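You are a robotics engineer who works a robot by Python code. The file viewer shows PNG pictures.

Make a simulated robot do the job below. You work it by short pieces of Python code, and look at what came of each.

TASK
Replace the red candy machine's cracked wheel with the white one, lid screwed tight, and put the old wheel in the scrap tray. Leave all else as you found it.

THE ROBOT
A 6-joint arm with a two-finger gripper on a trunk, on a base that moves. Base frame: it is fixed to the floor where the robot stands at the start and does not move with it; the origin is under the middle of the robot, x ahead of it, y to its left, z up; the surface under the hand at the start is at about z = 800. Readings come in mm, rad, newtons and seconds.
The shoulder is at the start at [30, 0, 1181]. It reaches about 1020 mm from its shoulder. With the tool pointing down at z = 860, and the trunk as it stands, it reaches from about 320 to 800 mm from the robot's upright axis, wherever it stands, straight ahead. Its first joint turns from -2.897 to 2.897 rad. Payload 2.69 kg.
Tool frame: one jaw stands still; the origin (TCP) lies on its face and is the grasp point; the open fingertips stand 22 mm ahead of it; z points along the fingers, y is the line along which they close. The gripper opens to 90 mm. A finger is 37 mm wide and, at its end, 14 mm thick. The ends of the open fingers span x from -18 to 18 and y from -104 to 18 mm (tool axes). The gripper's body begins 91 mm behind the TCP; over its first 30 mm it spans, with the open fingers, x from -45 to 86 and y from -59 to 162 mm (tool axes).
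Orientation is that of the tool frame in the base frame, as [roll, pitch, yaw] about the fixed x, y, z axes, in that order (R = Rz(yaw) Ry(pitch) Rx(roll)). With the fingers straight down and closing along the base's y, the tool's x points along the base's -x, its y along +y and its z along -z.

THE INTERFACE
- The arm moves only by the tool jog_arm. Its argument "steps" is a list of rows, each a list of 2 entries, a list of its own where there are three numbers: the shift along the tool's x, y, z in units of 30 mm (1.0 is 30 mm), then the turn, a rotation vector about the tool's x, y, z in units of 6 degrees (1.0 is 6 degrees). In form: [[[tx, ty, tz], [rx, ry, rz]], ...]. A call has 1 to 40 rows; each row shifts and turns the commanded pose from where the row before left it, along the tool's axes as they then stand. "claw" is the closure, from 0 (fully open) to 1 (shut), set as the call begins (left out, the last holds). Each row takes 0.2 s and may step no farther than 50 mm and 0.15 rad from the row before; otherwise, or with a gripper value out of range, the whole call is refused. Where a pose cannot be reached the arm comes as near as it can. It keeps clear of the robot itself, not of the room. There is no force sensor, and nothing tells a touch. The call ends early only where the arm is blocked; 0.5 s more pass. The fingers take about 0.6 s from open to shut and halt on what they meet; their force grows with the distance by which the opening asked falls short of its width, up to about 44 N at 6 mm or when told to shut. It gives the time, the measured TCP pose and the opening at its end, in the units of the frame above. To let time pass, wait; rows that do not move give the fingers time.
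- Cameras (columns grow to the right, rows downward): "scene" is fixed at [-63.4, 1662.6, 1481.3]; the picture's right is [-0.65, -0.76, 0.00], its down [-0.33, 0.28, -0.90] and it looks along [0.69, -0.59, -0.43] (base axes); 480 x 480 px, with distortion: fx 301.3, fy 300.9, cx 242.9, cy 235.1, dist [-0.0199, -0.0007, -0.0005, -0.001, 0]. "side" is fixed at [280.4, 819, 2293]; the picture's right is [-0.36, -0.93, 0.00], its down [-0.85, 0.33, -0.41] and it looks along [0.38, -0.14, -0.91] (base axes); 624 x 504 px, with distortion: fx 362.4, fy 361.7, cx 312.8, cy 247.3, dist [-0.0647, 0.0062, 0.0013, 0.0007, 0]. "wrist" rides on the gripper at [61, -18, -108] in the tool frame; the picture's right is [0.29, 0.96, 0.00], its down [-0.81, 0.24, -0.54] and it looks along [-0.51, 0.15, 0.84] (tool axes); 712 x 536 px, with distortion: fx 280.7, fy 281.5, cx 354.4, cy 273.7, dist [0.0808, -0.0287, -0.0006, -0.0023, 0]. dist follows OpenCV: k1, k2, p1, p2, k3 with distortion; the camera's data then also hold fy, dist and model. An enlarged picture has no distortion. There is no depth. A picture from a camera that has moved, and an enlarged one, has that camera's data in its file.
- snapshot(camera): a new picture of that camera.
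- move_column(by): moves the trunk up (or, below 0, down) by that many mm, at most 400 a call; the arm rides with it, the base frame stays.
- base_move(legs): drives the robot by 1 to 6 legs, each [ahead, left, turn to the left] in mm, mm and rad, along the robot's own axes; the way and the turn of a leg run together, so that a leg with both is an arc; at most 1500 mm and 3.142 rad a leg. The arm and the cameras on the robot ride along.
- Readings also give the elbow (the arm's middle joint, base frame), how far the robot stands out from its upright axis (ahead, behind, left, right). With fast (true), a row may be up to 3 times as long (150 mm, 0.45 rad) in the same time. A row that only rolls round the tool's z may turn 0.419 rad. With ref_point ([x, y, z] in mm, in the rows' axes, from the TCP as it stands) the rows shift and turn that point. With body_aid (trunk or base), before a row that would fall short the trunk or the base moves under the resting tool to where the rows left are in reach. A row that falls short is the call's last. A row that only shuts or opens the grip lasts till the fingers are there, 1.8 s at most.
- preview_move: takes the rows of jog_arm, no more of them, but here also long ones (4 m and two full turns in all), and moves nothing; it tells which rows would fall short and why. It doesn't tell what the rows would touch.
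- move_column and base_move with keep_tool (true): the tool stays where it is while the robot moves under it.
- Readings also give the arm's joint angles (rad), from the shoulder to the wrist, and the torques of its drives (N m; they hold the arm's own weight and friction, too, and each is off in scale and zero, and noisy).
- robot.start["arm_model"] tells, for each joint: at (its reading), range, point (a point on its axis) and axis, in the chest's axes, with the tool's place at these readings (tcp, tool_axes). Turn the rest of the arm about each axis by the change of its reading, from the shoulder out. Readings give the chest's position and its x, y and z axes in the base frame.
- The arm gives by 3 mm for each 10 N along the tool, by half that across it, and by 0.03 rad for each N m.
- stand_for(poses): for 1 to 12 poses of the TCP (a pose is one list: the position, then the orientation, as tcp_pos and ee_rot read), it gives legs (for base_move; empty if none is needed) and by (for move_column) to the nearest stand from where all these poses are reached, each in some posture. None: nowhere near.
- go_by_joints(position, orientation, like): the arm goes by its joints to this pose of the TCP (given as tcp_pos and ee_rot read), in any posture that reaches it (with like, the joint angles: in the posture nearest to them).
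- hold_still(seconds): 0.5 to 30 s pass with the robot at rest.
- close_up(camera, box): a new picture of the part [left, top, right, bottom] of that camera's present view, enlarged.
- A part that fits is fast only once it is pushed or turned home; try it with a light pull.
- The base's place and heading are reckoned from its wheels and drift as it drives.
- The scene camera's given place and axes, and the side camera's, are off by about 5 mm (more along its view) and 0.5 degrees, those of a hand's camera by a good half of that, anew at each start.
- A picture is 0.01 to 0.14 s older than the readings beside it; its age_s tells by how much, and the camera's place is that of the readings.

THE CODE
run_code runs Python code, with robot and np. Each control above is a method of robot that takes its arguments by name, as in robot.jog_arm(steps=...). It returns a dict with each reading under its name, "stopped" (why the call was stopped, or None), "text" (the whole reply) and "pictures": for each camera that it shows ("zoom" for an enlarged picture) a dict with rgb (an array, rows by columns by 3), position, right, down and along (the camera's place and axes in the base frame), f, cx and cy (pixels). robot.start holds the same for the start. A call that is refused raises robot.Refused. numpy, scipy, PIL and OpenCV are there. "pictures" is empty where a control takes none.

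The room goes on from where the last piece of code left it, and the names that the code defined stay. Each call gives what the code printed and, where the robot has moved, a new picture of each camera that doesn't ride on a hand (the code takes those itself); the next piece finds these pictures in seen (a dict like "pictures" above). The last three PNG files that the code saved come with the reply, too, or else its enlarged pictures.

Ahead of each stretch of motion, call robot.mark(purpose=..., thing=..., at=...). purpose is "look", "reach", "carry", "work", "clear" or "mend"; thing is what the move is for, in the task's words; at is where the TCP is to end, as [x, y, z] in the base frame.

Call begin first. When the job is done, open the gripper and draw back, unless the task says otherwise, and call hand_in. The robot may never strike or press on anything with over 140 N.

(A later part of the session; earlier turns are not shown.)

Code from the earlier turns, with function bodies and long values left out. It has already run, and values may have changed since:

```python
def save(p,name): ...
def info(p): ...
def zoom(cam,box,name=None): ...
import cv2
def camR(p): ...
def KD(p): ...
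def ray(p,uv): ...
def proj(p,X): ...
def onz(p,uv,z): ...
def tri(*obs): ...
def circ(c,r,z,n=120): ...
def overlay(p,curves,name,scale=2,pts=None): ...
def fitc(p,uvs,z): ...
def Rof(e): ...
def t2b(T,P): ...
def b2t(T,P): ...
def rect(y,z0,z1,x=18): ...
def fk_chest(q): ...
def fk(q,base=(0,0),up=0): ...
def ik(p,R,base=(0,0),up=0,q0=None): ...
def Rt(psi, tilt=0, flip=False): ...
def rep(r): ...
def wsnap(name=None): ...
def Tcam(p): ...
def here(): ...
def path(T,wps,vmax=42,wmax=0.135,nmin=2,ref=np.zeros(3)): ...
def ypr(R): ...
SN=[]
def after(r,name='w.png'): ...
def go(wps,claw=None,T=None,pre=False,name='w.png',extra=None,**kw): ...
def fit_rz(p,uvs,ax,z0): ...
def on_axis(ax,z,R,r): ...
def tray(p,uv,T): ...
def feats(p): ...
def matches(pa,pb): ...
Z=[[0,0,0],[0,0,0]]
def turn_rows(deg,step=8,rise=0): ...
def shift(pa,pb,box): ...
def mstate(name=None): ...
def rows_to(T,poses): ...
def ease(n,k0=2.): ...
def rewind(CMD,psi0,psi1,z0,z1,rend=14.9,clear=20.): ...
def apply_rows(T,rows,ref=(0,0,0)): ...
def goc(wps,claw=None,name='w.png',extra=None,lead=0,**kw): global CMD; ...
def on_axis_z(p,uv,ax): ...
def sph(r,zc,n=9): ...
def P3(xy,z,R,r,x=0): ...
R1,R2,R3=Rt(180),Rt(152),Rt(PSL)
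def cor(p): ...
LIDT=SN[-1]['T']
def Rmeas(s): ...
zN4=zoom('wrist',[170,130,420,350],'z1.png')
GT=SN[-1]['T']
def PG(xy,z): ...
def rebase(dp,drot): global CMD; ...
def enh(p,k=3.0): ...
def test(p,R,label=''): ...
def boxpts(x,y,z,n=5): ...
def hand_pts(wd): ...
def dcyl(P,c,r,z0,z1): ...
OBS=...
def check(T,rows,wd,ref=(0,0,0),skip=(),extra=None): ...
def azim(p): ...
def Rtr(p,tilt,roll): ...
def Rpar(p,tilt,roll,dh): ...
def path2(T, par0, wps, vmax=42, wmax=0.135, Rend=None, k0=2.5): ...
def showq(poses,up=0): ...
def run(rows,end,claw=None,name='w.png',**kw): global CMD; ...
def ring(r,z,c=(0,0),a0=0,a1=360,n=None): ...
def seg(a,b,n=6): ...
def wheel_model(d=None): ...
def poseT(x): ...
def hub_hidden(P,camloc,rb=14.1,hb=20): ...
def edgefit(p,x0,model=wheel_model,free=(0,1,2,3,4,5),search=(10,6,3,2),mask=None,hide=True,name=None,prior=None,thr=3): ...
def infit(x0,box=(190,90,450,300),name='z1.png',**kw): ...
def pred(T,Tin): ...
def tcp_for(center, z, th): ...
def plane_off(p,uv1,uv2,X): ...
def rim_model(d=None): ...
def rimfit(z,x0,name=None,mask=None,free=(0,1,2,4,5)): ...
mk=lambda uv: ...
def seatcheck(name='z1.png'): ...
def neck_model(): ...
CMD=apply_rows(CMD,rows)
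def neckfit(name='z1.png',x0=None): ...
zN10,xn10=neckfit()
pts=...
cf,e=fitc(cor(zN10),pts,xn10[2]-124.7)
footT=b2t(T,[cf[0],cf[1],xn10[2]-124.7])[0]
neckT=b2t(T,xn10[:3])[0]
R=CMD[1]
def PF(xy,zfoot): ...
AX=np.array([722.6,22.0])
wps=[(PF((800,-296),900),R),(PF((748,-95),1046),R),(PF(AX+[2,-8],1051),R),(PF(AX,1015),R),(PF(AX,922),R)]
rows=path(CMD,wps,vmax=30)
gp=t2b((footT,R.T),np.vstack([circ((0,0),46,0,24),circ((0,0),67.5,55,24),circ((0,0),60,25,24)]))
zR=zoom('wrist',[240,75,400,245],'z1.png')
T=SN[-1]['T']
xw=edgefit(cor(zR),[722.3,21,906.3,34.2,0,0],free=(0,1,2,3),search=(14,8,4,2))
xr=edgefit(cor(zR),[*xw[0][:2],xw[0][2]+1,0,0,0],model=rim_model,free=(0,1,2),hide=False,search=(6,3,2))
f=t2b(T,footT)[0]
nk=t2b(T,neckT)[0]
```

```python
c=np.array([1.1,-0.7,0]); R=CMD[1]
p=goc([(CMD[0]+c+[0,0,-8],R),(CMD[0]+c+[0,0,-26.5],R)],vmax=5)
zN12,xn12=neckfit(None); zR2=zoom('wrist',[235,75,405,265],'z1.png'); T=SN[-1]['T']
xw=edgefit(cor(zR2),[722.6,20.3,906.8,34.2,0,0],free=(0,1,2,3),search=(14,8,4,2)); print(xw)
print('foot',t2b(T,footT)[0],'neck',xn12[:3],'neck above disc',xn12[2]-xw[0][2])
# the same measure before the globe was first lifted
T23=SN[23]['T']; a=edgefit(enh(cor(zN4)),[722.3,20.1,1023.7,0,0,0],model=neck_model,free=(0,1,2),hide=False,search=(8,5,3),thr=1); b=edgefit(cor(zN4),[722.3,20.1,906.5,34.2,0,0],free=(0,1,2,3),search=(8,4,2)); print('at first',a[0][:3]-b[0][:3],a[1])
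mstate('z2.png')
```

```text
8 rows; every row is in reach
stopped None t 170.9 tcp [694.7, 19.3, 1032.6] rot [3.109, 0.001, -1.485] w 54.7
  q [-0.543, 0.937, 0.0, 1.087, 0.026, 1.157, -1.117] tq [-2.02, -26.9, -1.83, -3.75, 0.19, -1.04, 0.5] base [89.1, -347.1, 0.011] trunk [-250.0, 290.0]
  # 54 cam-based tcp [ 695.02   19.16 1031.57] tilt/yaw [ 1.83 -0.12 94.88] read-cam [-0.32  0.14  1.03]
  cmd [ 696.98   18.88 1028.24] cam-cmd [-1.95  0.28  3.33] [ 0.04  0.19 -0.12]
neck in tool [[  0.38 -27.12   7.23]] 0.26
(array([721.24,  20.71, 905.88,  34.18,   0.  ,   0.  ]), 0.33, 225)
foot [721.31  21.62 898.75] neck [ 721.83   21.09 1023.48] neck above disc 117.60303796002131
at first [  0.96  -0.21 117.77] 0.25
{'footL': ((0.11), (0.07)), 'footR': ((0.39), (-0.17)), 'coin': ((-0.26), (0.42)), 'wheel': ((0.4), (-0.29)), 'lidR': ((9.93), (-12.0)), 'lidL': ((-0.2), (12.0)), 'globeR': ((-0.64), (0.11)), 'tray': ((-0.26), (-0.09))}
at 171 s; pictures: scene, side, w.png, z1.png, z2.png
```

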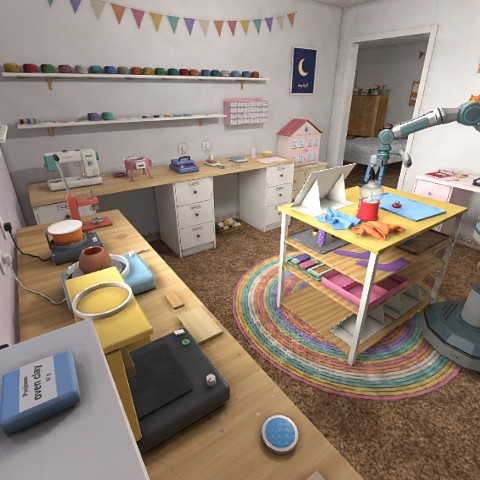

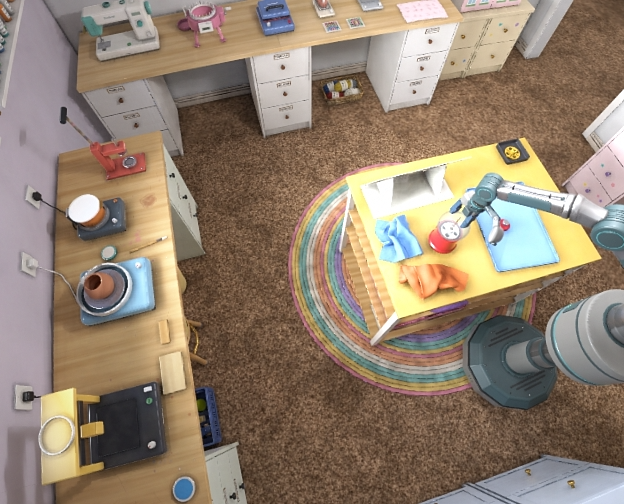

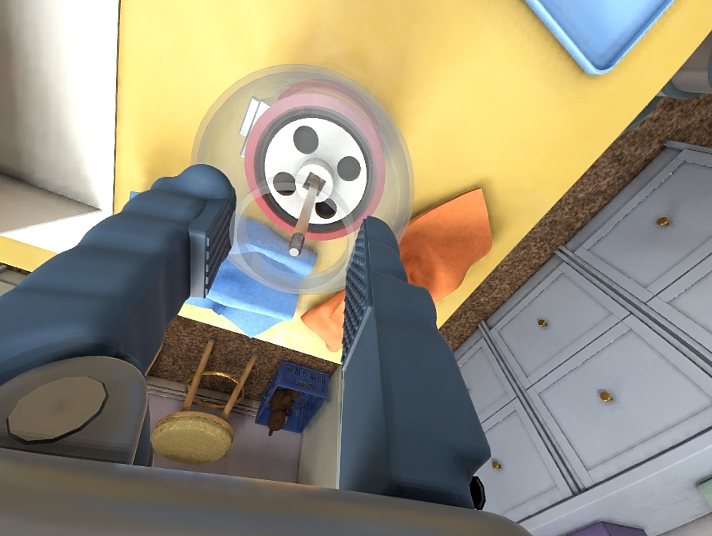

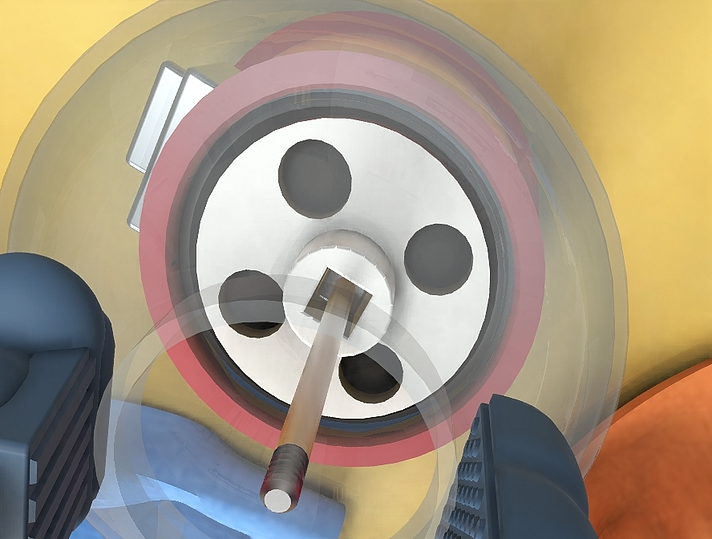

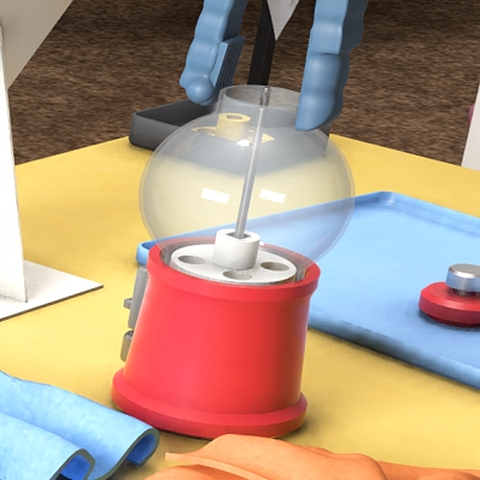

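```python
R=CMD[1]
robot.mark(purpose='clear',thing="the glass globe",at=list(CMD[0]+[-5,0,42]))
poses=[(CMD[0]+[-2,0,2],R),(CMD[0]+[-4,0,4],R),(CMD[0]+[-5,0,14],R),(CMD[0]+[-5,-1,32],R),(CMD[0]+[-5,-3,46],R)]
r=robot.jog_arm(steps=rows_to(CMD,poses),claw=0.27); CMD=poses[-1]
rebase([-0.8,0,0.3],[0.03,0.05,-0.08])
LID=t2b(LIDT,[-0.6,-14.5,0])[0][:2]; print(LID)
robot.mark(purpose='reach',thing="the lid's knob",at=list(P3(LID,846,R3,14.5)))
OBS['globe']=(AX,68,899,1024)
wps=[(P3((712,-95),1068,Rt(108),24),Rt(108)),(P3((695,-250),940,Rt(136),20),Rt(136)),(P3(LID,875,R3,20),R3)]
rows=path(CMD,wps); check(CMD,rows,50)
p=goc(wps,claw=0.5)
zL=zoom('wrist',[220,130,420,330],'z1.png'); mstate('z2.png')
```

```text
[ 688.78 -287.84]
{'base': (130.2, 'mov', 7), 'rod': (27.5, 'mov', 2), 'globe': (26.8, 'fix', 3), 'lid': (13.0, 'fix', 12), 'table': (50.0, 'fix', 12), 'scrap': (318.3, 'cam', 12), 'easel': (138.8, 'mov', 1), 'easel2': (149.5, 'mov', 4)}
12 rows; every row is in reach
stopped None t 175.1 tcp [678.6, -304.2, 874.2] rot [3.135, 0.003, -0.605] w 44.9
  q [-0.073, 0.906, 0.0, 1.679, 0.0, 0.576, -2.457] tq [-2.42, -29.45, -1.98, -2.77, 0.27, 0.05, 0.44] base [89.1, -347.1, 0.011] trunk [-250.0, 290.0]
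  # 55 cam-based tcp [ 677.51 -303.87  874.22] tilt/yaw [  0.22  -0.33 145.32] read-cam [ 1.09 -0.33 -0.02]
  cmd [ 677.31 -304.22  875.  ] cam-cmd [ 0.2   0.35 -0.78] [0.01 0.39 0.32]
{'footL': ((0.14), (0.02)), 'footR': ((0.44), (-0.19)), 'coin': ((-0.26), (0.45)), 'wheel': ((0.48), (-0.3)), 'lidR': ((-11.03), (12.0)), 'lidL': ((-4.26), (12.0)), 'globeR': ((-0.6), (0.1)), 'tray': ((-0.26), (-0.09))}
at 175 s; pictures: scene, side, w.png, z1.png, z2.png
```

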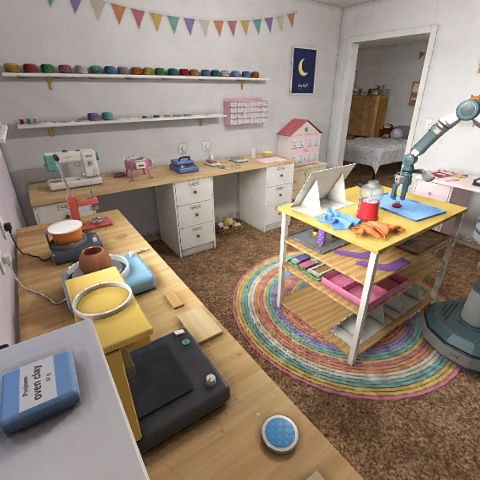

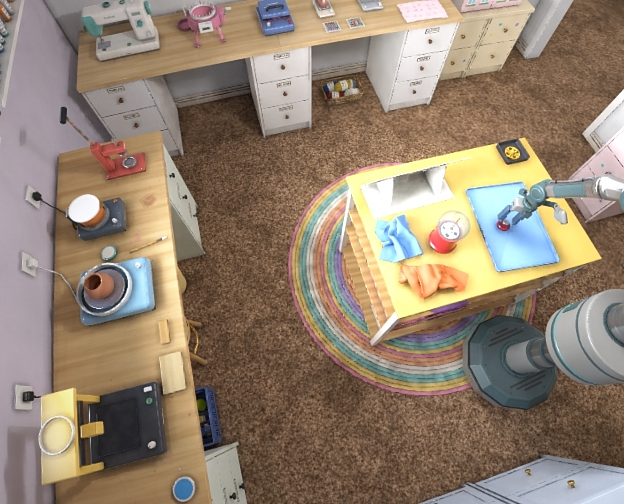

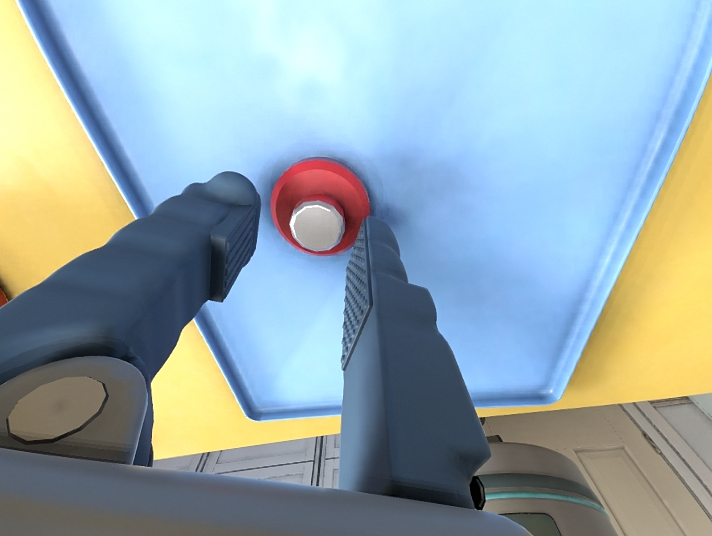

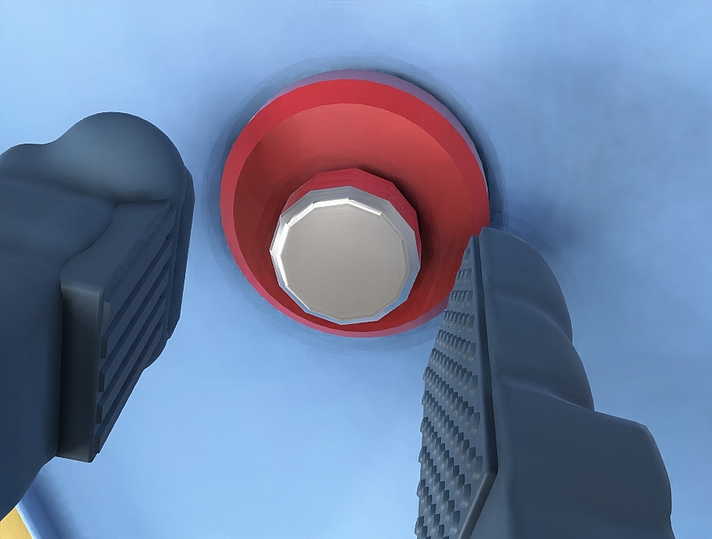

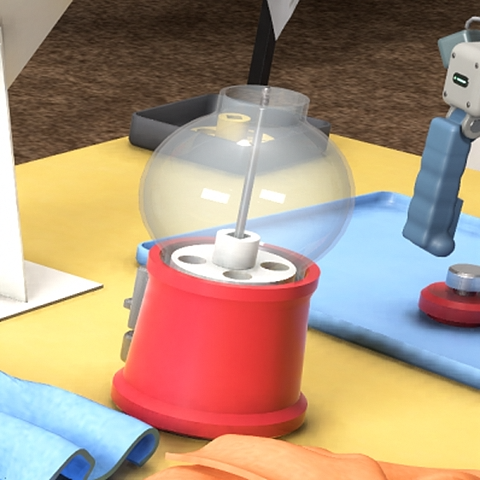

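```python
T=SN[-1]['T']
kv=[(352,186),(390,201),(413,229),(420,267),(408,299),(378,319),(340,324),(303,313),(277,287),(270,251),(283,217),(313,194)]
zk_=839.0
c,e=fitc(cor(zL),kv,zk_); Pk=np.array([onz(cor(zL),u,zk_)[:2] for u in kv])-c[:2]
v=np.degrees(np.angle(np.exp(12j*np.arctan2(Pk[:,1],Pk[:,0])).mean()))/12; print(c,e,'vertex az',v,'misalign',(v-ypr(T[1])[2]+15)%30-15)
def poly(r,z,n=12,k=4):
    cs=[(r*np.cos(a),r*np.sin(a),z) for a in np.linspace(0,2*np.pi,n+1)]; parts=[seg(cs[i],cs[i+1],k) for i in range(n)]
    return np.vstack([p[0] for p in parts]),np.vstack([p[1] for p in parts])
LD=dict(rt=26.,zt=-17.5,re=30.,ze=-21.5)
def lid_model(d=None):
    d=d or LD; parts=[poly(15,0),ring(d['rt'],d['zt'],n=60),ring(d['re'],d['ze'],n=70)]
    return np.vstack([p[0] for p in parts]),np.vstack([p[1] for p in parts])
xl=edgefit(cor(zL),[c[0],c[1],zk_,v,0,0],model=lambda: poly(15,0),free=(0,1,2,3),hide=False,search=(3,2)); print(xl)
print('lid top',fit_rz(cor(zL),[(234,205),(245,160),(285,120),(350,103),(415,120),(458,165),(472,215),(250,270)],xl[0][:2],822),'edge',fit_rz(cor(zL),[(220,205),(232,150),(280,100),(350,80),(420,98),(470,150),(487,205),(245,282)],xl[0][:2],818),'bottom',fit_rz(cor(zL),[(300,80),(355,70),(410,80),(455,115)],xl[0][:2],810))
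print('knob in tool',b2t(T,xl[0][:3]))
```

```text
[ 687.49 -287.43   14.92] 0.5892170569287707 vertex az 4.659694766626185 misalign 9.3442263505178
(array([ 687.83, -287.44,  839.11,    4.45,    0.  ,    0.  ]), 0.11, 48)
lid top (array([ 26.  , 821.39]), np.float64(0.3988371850140595)) edge (array([ 29.57, 819.03]), np.float64(0.571683770359364)) bottom (array([ 29.32, 804.95]), np.float64(0.3921290990453379))
knob in tool [[ -0.66 -19.51  35.04]]
at 175 s; pictures: none, as the robot has not moved
```

```python
rebase([0.6,0.1,-0.6],[0,0.25,0.3])
kn=CMD[0]+CMD[1]@b2t(T,xl[0][:3])[0]
PSL2=xl[0][3]+135; RL=Rt(PSL2); print(PSL2,kn)
p=goc([(kn-RL@[0,-17,14],RL),(kn-RL@[0,-14.9,5.3],RL)],vmax=10)
def lidfit(guess,name='z1.png',box=(220,140,420,340),free=(0,1,2,3)):
    z=zoom('wrist',box); T=SN[-1]['T']
    x=edgefit(cor(z),guess,model=lambda: poly(15,0),free=free,hide=False,search=(10,6,3,2),name=name); print('knob',x,'in tool',b2t(T,x[0][:3]),'flats off',(x[0][3]-ypr(T[1])[2])%30-15); return x[0],z
xl2,_=lidfit(xl[0])
```

```text
139.4506028945905 [ 688.32 -287.7   839.32]
6 rows; every row is in reach
stopped None t 176.6 tcp [680.3, -298.2, 846.3] rot [-3.139, -0.002, -0.704] w 44.9
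  q [-0.084, 0.96, 0.0, 1.665, 0.003, 0.529, -2.349] tq [-2.4, -29.45, -1.88, -2.66, 0.31, 0.14, 0.44] base [89.1, -347.1, 0.011] trunk [-250.0, 290.0]
  # 56 cam-based tcp [ 679.18 -299.39  846.36] tilt/yaw [ -0.24   0.06 139.63] read-cam [ 1.12  1.19 -0.06]
  cmd [ 678.63 -299.02  844.62] cam-cmd [ 0.55 -0.37  1.74] [ 0.14 -0.21  0.18]
knob (array([ 682.7 , -283.52,  828.66,    2.92,    0.  ,    0.  ]), 0.64, 43) in tool [[ -7.63 -14.3   17.74]] flats off -1.705029994049255
at 177 s; pictures: scene, side, w.png, z1.png
```

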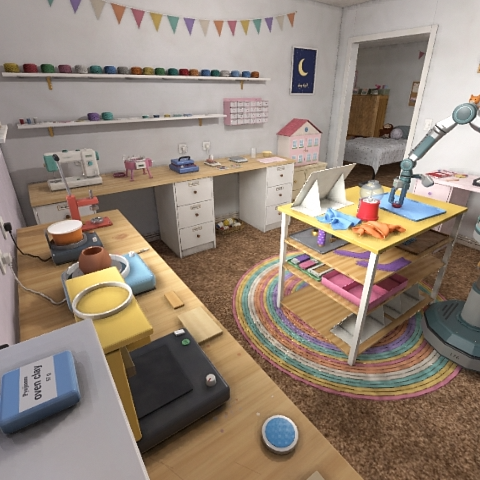

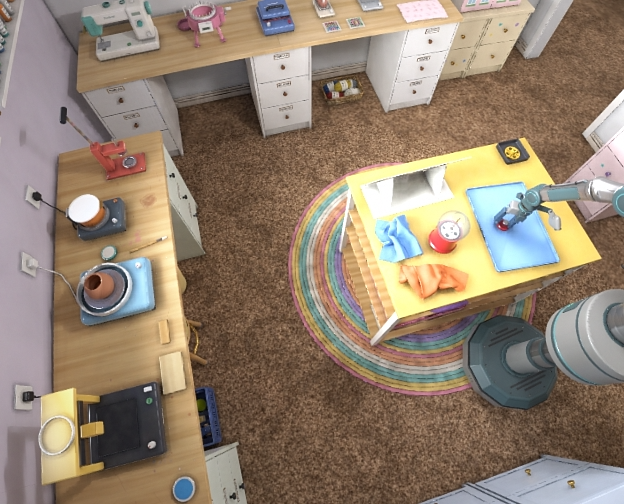

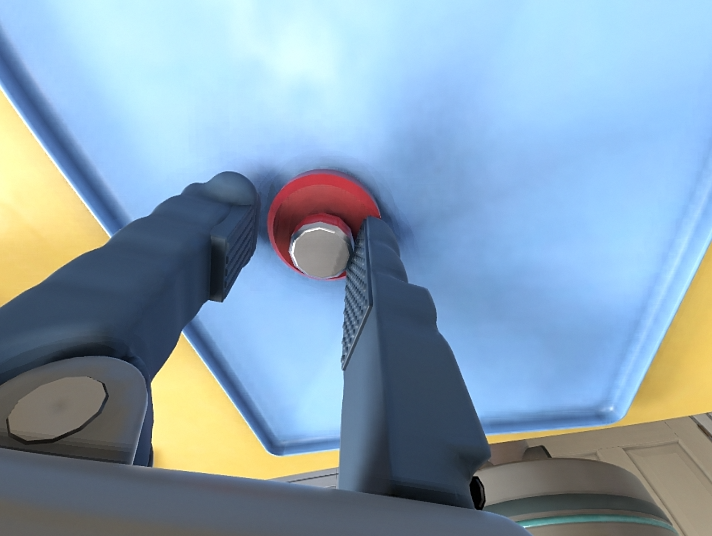

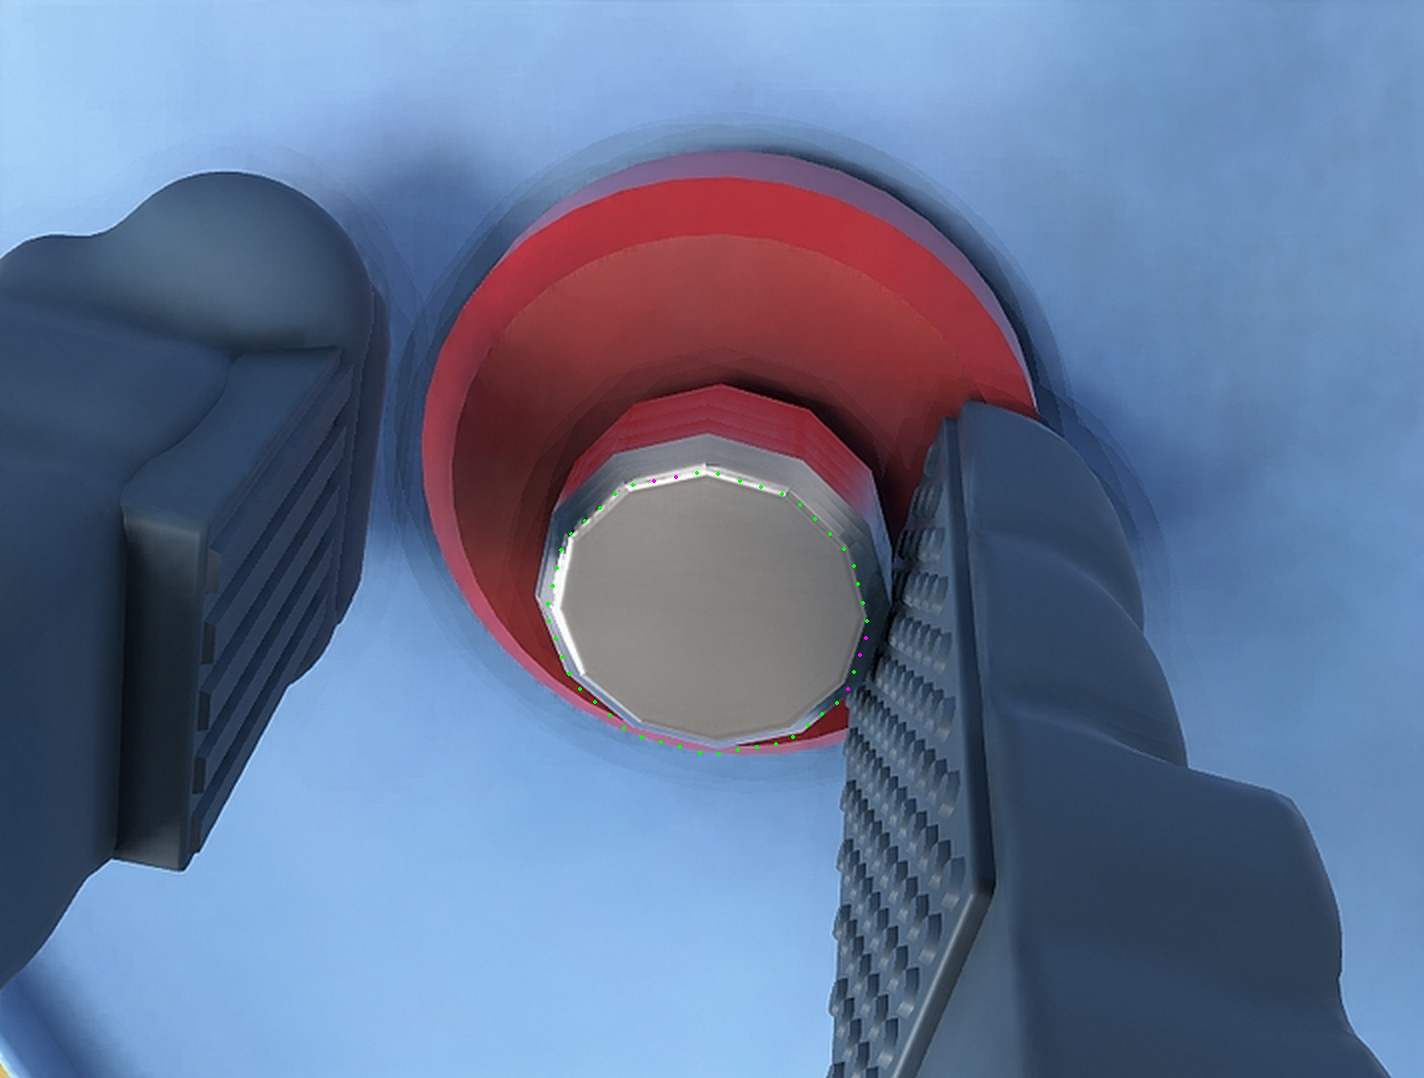

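```python
LD=dict(rt=26.,zt=-17.7,re=29.9,ze=-21.3)
def lidfit(guess,name='z1.png',box=(220,140,420,340),free=(0,1,2,3),search=(10,6,3,2),mask=None):
    z=zoom('wrist',box); T=SN[-1]['T']
    def mk(uv):
        X=np.array([onz(cor(z),u,guess[2]-18) for u in uv]); Xt=b2t(T,X); return (Xt[:,0]>2)|((Xt[:,1]>-27)&(Xt[:,1]<-4))
    x=edgefit(cor(z),guess,model=lid_model,free=free,hide=False,search=search,name=name,mask=mask or mk); print('knob',x,'in tool',b2t(T,x[0][:3]),'flats off',(x[0][3]-ypr(T[1])[2])%30-15); return x[0],z
print(edgefit(cor(zL),xl[0],model=lid_model,free=(0,1,2,3),hide=False,search=(3,2)))
xl2,_=lidfit(np.r_[687.8,-288.3,839.3,4.45,0,0],search=(7,4,2))
```

```text
(array([ 687.59, -287.3 ,  838.64,    4.62,    0.  ,    0.  ]), 0.25, 170)
knob (array([ 688.77, -288.27,  838.74,    4.21,    0.  ,    0.  ]), 0.21, 92) in tool [[  0.09 -14.65   7.67]] flats off -0.41360717803090097
at 177 s; pictures: z1.png
```

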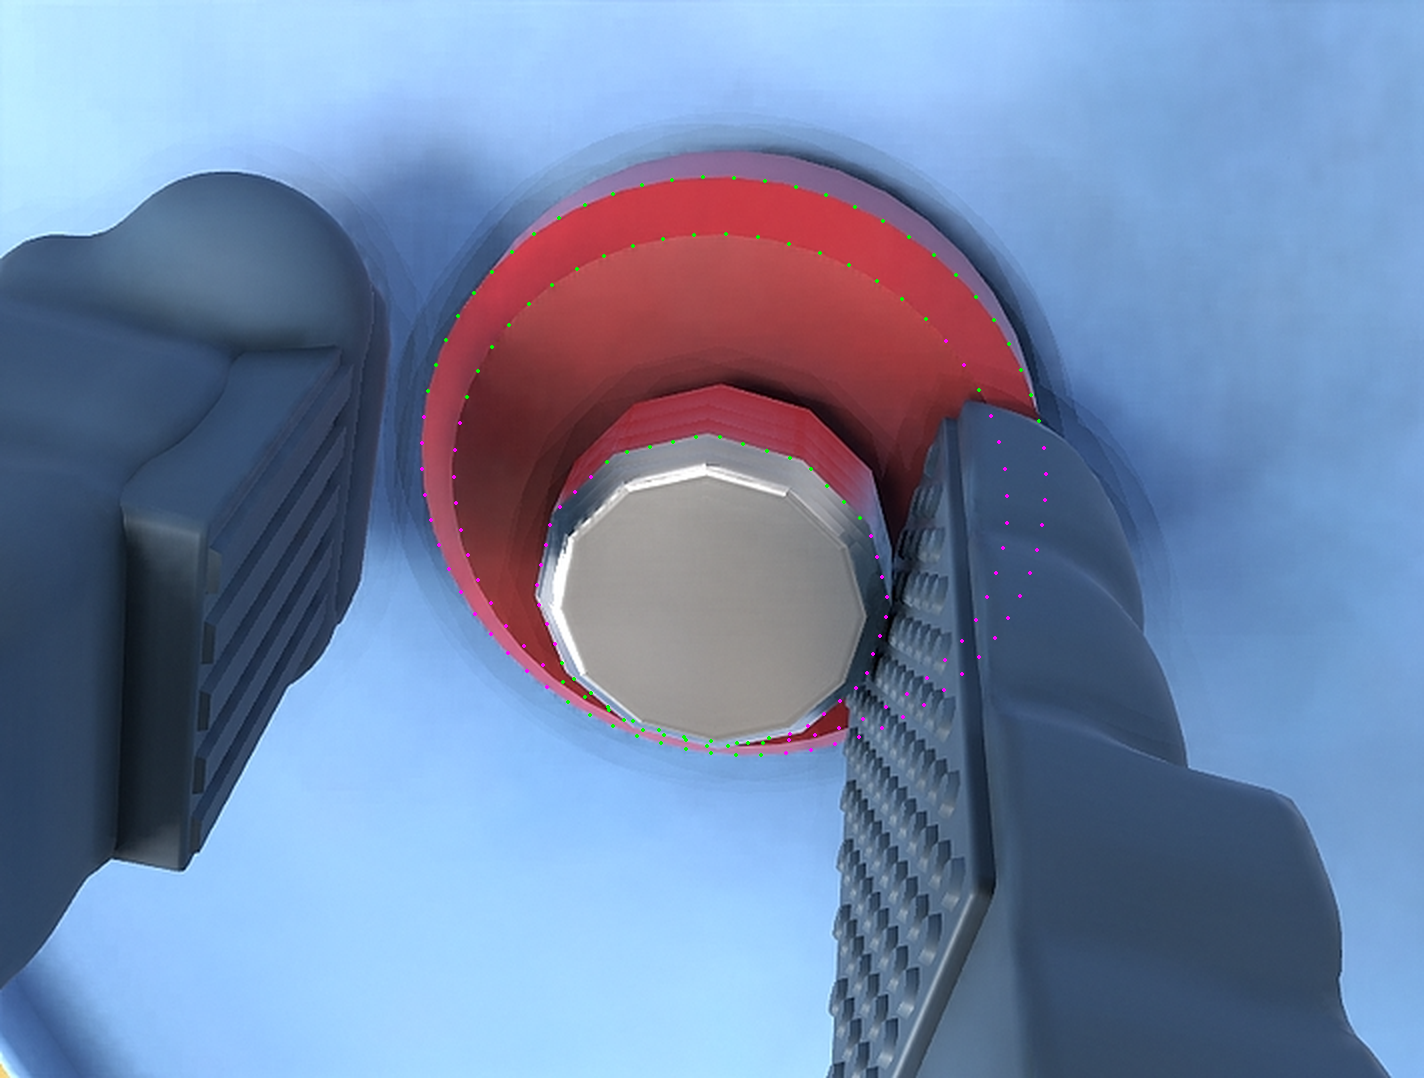

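```python
rows=[[[0,0,1.4/30],[0,0,0]]]; r=robot.jog_arm(steps=rows); CMD=apply_rows(CMD,rows)
robot.mark(purpose='carry',thing="the lid, onto the machine's rod",at=list(P3(AX,1065,Rt(193),14.5)))
rebase([0.8,0.2,1.2],[0.05,-0.1,0.15])
RS=Rt(193)
wps=[(CMD[0]+[0,2,26],CMD[1]),(P3((695,-245),945,Rt(152),14.5),Rt(152)),(P3((712,-90),1092,Rt(180),14.5),Rt(180)),(P3(AX,1084,RS,14.5),RS)]
rows=[Z]+path(CMD,wps,vmax=38); lp=t2b((np.array([0,-14.5,0.]),np.eye(3)),np.vstack([circ((0,0),30,37,24),circ((0,0),24,43,24)]))
check(CMD,rows,28,extra=dict(lid=lp),skip=('lid','table')); t=robot.preview_move(steps=rows)['text']; assert 'every row' in t
p=run(rows,wps[-1],claw=1.0)
T=SN[-1]['T']
xl3,zL3=lidfit(np.r_[t2b(T,[0,-14.3,6.3])[0],193+15,0,0],search=(7,4,2),free=(0,1,2,3))
zR3=zoom('wrist',[265,80,405,215],'z2.png'); zk=zoom('scene',[361,170,387,196],'z3.png')
```

```text
{'base': (131.0, 'lid', 16), 'rod': (14.2, 'lid', 15), 'globe': (17.0, 'lid', 16), 'scrap': (307.7, 'cam', 1), 'easel': (131.9, 'cam', 16), 'easel2': (146.1, 'cam', 9)}
stopped None t 181.3 tcp [726.9, 8.3, 1082.0] rot [3.138, -0.008, 0.223] w 28.5
  q [-0.515, 0.93, 0.0, 0.963, 0.003, 1.253, -2.845] tq [-1.77, -33.97, -1.83, -6.67, 0.23, 0.07, 0.45] base [89.1, -347.1, 0.011] trunk [-250.0, 290.0]
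  # 57 cam-based tcp [ 725.57    8.76 1081.95] tilt/yaw [  -0.01    0.32 -167.18] read-cam [ 1.33 -0.46  0.05]
  cmd [ 725.86    7.87 1084.  ] cam-cmd [-0.29  0.89 -2.05] [ 0.09 -0.31 -0.18]
knob (array([ 722.08,   22.33, 1074.97,  207.49,    0.  ,    0.  ]), 0.27, 79) in tool [[ -0.43 -14.     6.98]] flats off -0.32745541980943926
at 181 s; pictures: scene, side, z1.png, z2.png, z3.png
```

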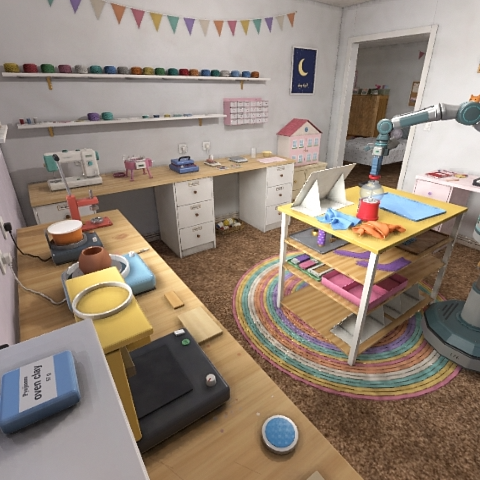

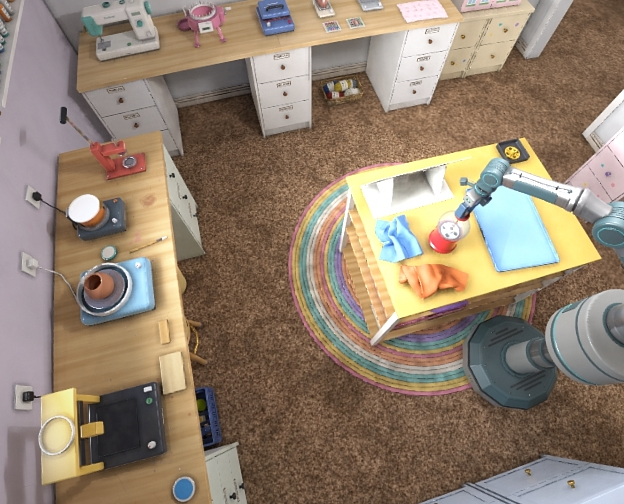

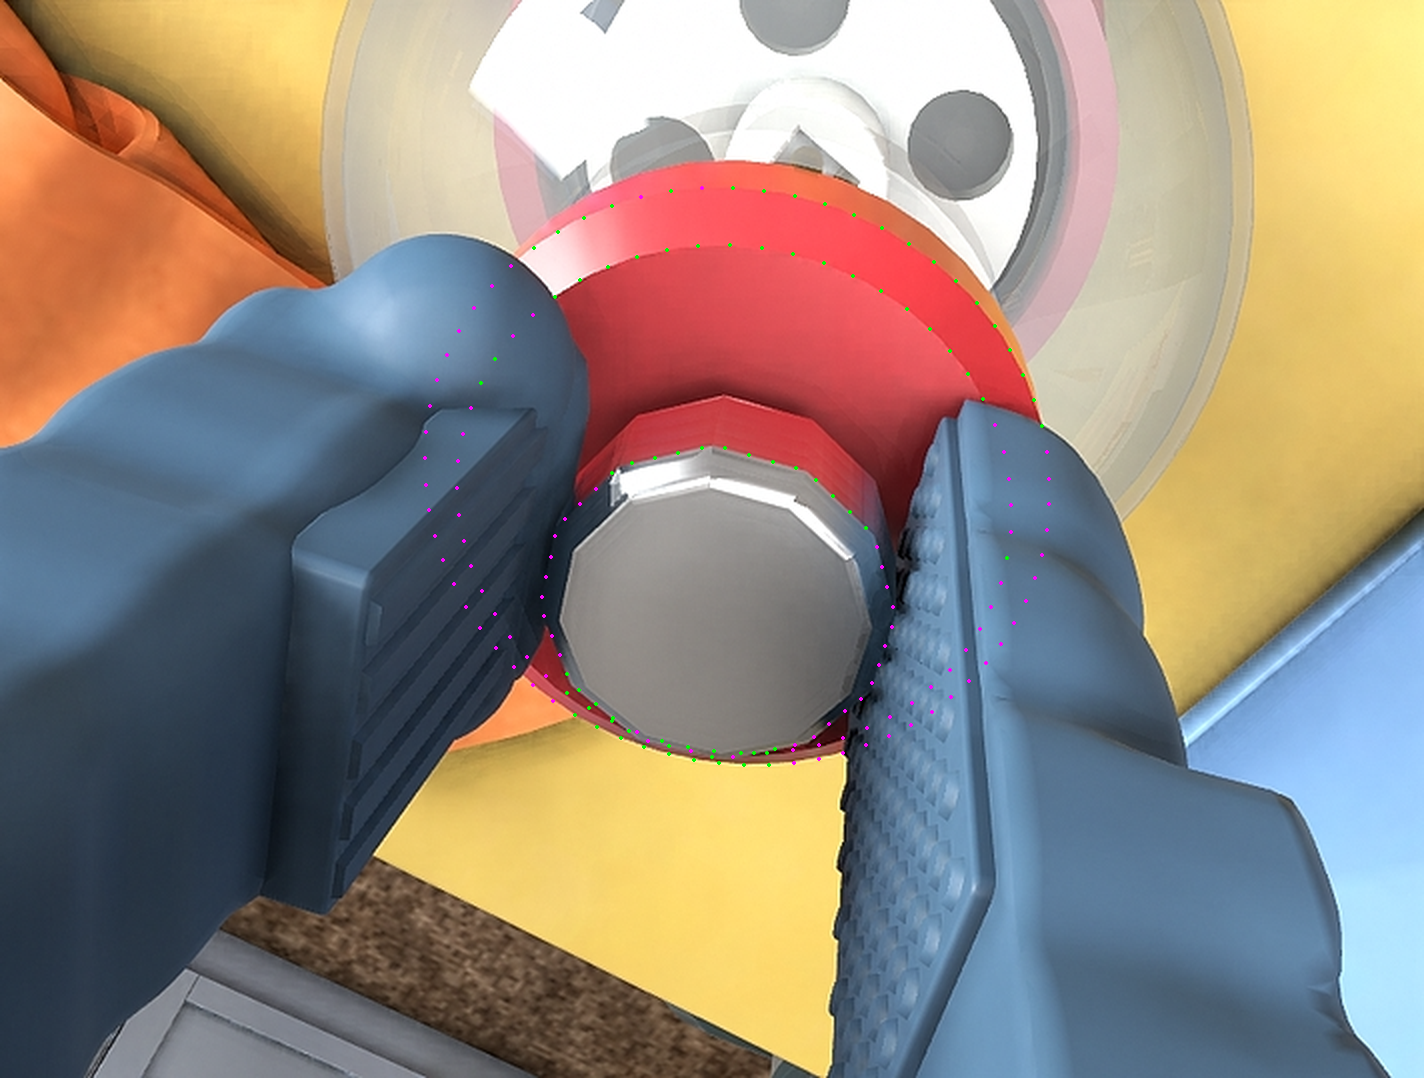

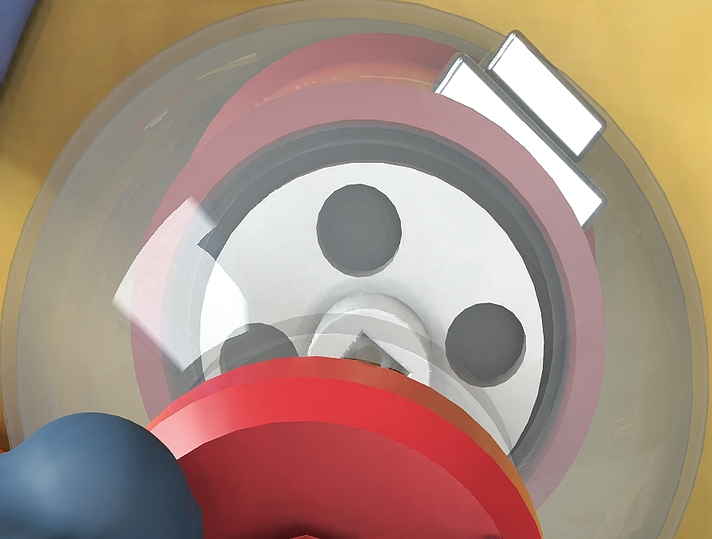

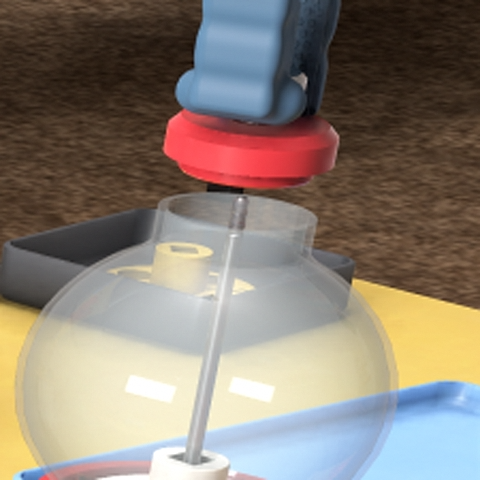

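```python
T=SN[-1]['T']
mk=lambda uv: (uv[:,1]<340+np.maximum(0,uv[:,0]-330)*0.45)&~((uv[:,0]<260)&(uv[:,1]>190))
xw=edgefit(cor(zR3),[722.3,22,906.5,34.2,0,0],free=(0,1,2,3),search=(14,8,4,2),mask=mk); print(xw)
xr=edgefit(cor(zR3),[*xw[0][:2],xw[0][2]+1,0,0,0],model=rim_model,free=(0,1,2),hide=False,search=(6,3,2),mask=mk,name='z1.png'); print(xr)
print('knob - rim',xl3[:3]-xr[0][:3])
# reference: the same measure while the lid was on its thread at this wrist turn
for i in (11,15):
    P_=SN[i]['p']; up=dict(P_); up['rgb']=cv2.resize(P_['rgb'],None,fx=3,fy=3,interpolation=cv2.INTER_CUBIC); up['f']=P_['f']*3; up['fy']=P_['fy']*3; up['cx']=P_['cx']*3+1; up['cy']=P_['cy']*3+1
    Ti=SN[i]['T']; m2=lambda uv:(uv[:,1]<168*3+np.maximum(0,uv[:,0]-335*3)*0.45)&~((uv[:,0]<312*3)&(uv[:,1]>128*3))
    a=edgefit(cor(up),[722.3,22,906.5,34.2,0,0],free=(0,1,2,3),search=(8,5,3),mask=m2)
    m3=lambda uv:(uv[:,0]>298*3)&(uv[:,0]<372*3)&((uv[:,1]<232*3)|(uv[:,1]>268*3))
    b=edgefit(cor(up),[*t2b(Ti,[0,-14.3,5.5])[0],208,0,0],model=lid_model,free=(0,1,2,3),hide=False,search=(5,3,2),mask=m3); print(i,'knob - wheel',b[0][:3]-a[0][:3],a[1],b[1],b2t(Ti,b[0][:3]))
print('now knob - wheel',xl3[:3]-xw[0][:3])
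zd6=zoom('side',[448,202,474,228],'z3.png'); zk=zoom('scene',[368,173,382,187],'z2.png')
```

```text
(array([723.01,  22.19, 907.97,  34.16,   0.  ,   0.  ]), 0.29, 111)
(array([722.56,  22.62, 907.21,   0.  ,   0.  ,   0.  ]), 0.26, 105)
knob - rim [ -0.47  -0.29 167.76]
11 knob - wheel [ -0.47  -0.16 151.31] 0.25 0.35 [[  1.17 -14.15   4.39]]
15 knob - wheel [ -0.51  -0.4  151.79] 0.26 0.36 [[  0.69 -14.07   4.96]]
now knob - wheel [ -0.93   0.14 167.  ]
at 181 s; pictures: z1.png, z3.png, z2.png
```

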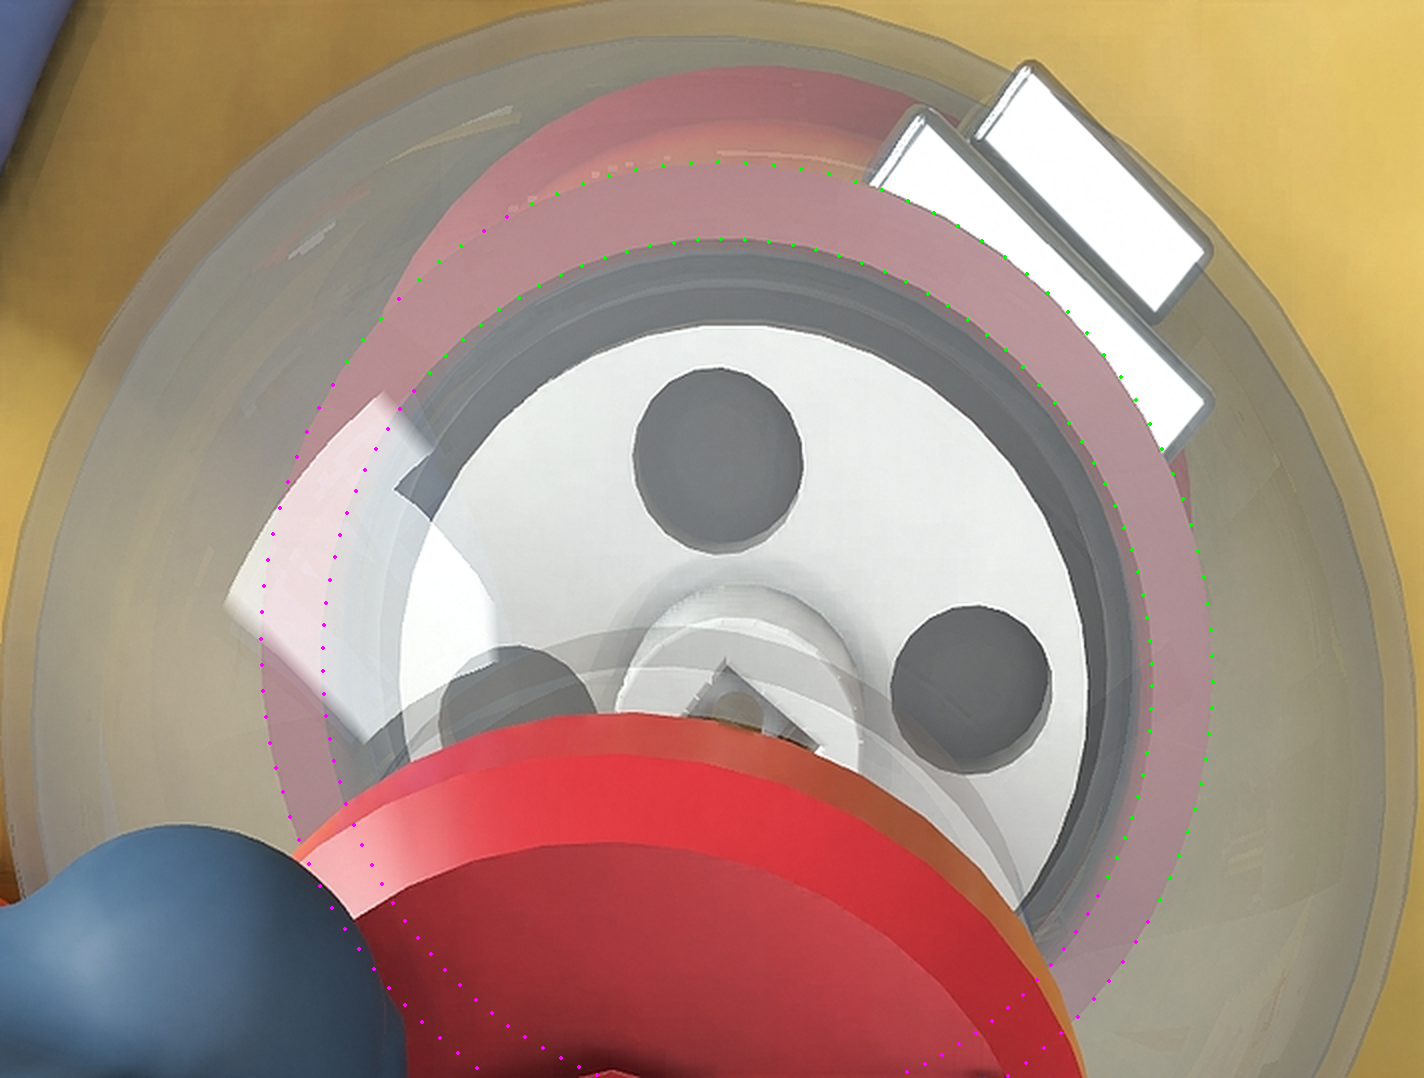

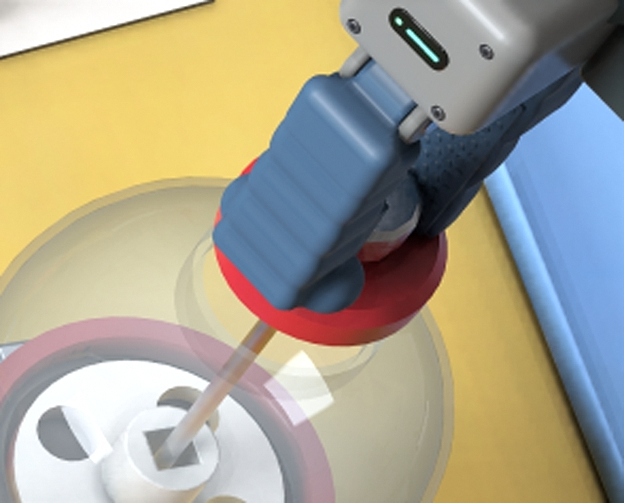

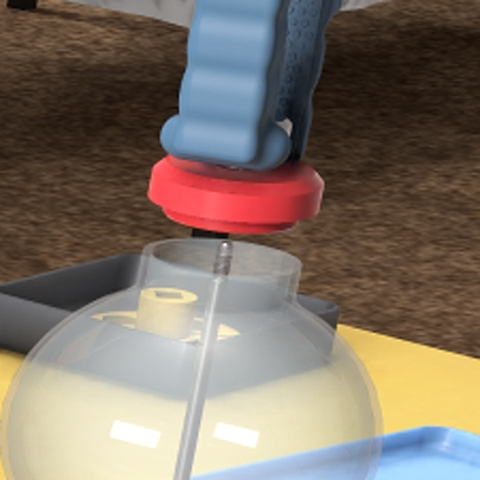

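```python
R=CMD[1]
p=goc([(CMD[0]+[0.4,0,-9],R),(CMD[0]+[0.4,0,-20],R)],vmax=4.5)
def lidstate(name='z1.png'):
    T=SN[-1]['T']; psi=ypr(T[1])[2]
    xl_,_=lidfit(np.r_[t2b(T,[0,-14.2,6.3])[0],psi+15,0,0],search=(9,5,3,2),name=None)
    z=zoom('wrist',[265,70,405,205])
    hull=cv2.convexHull(proj(cor(z),np.vstack([circ(xl_,31,xl_[2]-30.5),circ(xl_,31,xl_[2]-20)])).astype(np.float32))
    mk=lambda uv: np.array([cv2.pointPolygonTest(hull,(float(a),float(b)),True)<-4 for a,b in uv])&(uv[:,1]<440)
    xr_=edgefit(cor(z),[722.5,22,907.3,0,0,0],model=rim_model,free=(0,1,2),hide=False,search=(14,8,4,2),mask=mk)
    xw_=edgefit(cor(z),[*xr_[0][:2],xr_[0][2]-0.9,WY[0],0,0],free=(0,1,2,3),search=(12,6,3,2),mask=mk,name=name)
    print('rim',xr_,'wheel',xw_,'knob - rim',xl_[:3]-xr_[0][:3]); return xl_,xr_[0],xw_[0]
WY=[34.2]
ls=lidstate(); zk=zoom('scene',[362,173,386,197],'z3.png'); mstate()
```

```text
7 rows; every row is in reach
stopped None t 182.8 tcp [726.5, 8.6, 1065.3] rot [3.138, -0.005, 0.223] w 28.5
  q [-0.515, 0.948, 0.0, 0.977, 0.003, 1.223, -2.845] tq [-0.32, -30.34, -1.86, -6.44, 0.07, -0.67, 0.37] base [89.1, -347.1, 0.011] trunk [-250.0, 290.0]
  # 58 cam-based tcp [ 726.04    8.41 1064.5 ] tilt/yaw [   0.2     0.25 -167.16] read-cam [0.46 0.19 0.8 ]
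  cmd [ 726.26    7.87 1064.  ] cam-cmd [-0.22  0.54  0.5 ] [-0.14 -0.29 -0.16]
knob (array([ 722.51,   21.9 , 1057.56, -151.01,    0.  ,    0.  ]), 0.22, 76) in tool [[ -0.48 -13.96   6.89]] flats off 1.1509983500156693
rim (array([723.28,  21.8 , 906.8 ,   0.  ,   0.  ,   0.  ]), 0.33, 127) wheel (array([723.68,  21.22, 906.77,  34.14,   0.  ,   0.  ]), 0.35, 112) knob - rim [ -0.77   0.09 150.76]
{'footL': ((0.07), (0.15)), 'footR': ((0.24), (-0.05)), 'coin': ((-0.26), (0.44)), 'wheel': ((0.43), (-0.29)), 'lidR': ((1.56), (-6.21)), 'lidL': ((0.31), (-0.5)), 'globeR': ((-0.52), (0.1)), 'tray': ((-0.22), (-0.08))}
at 183 s; pictures: scene, side, w.png, z1.png, z3.png
```

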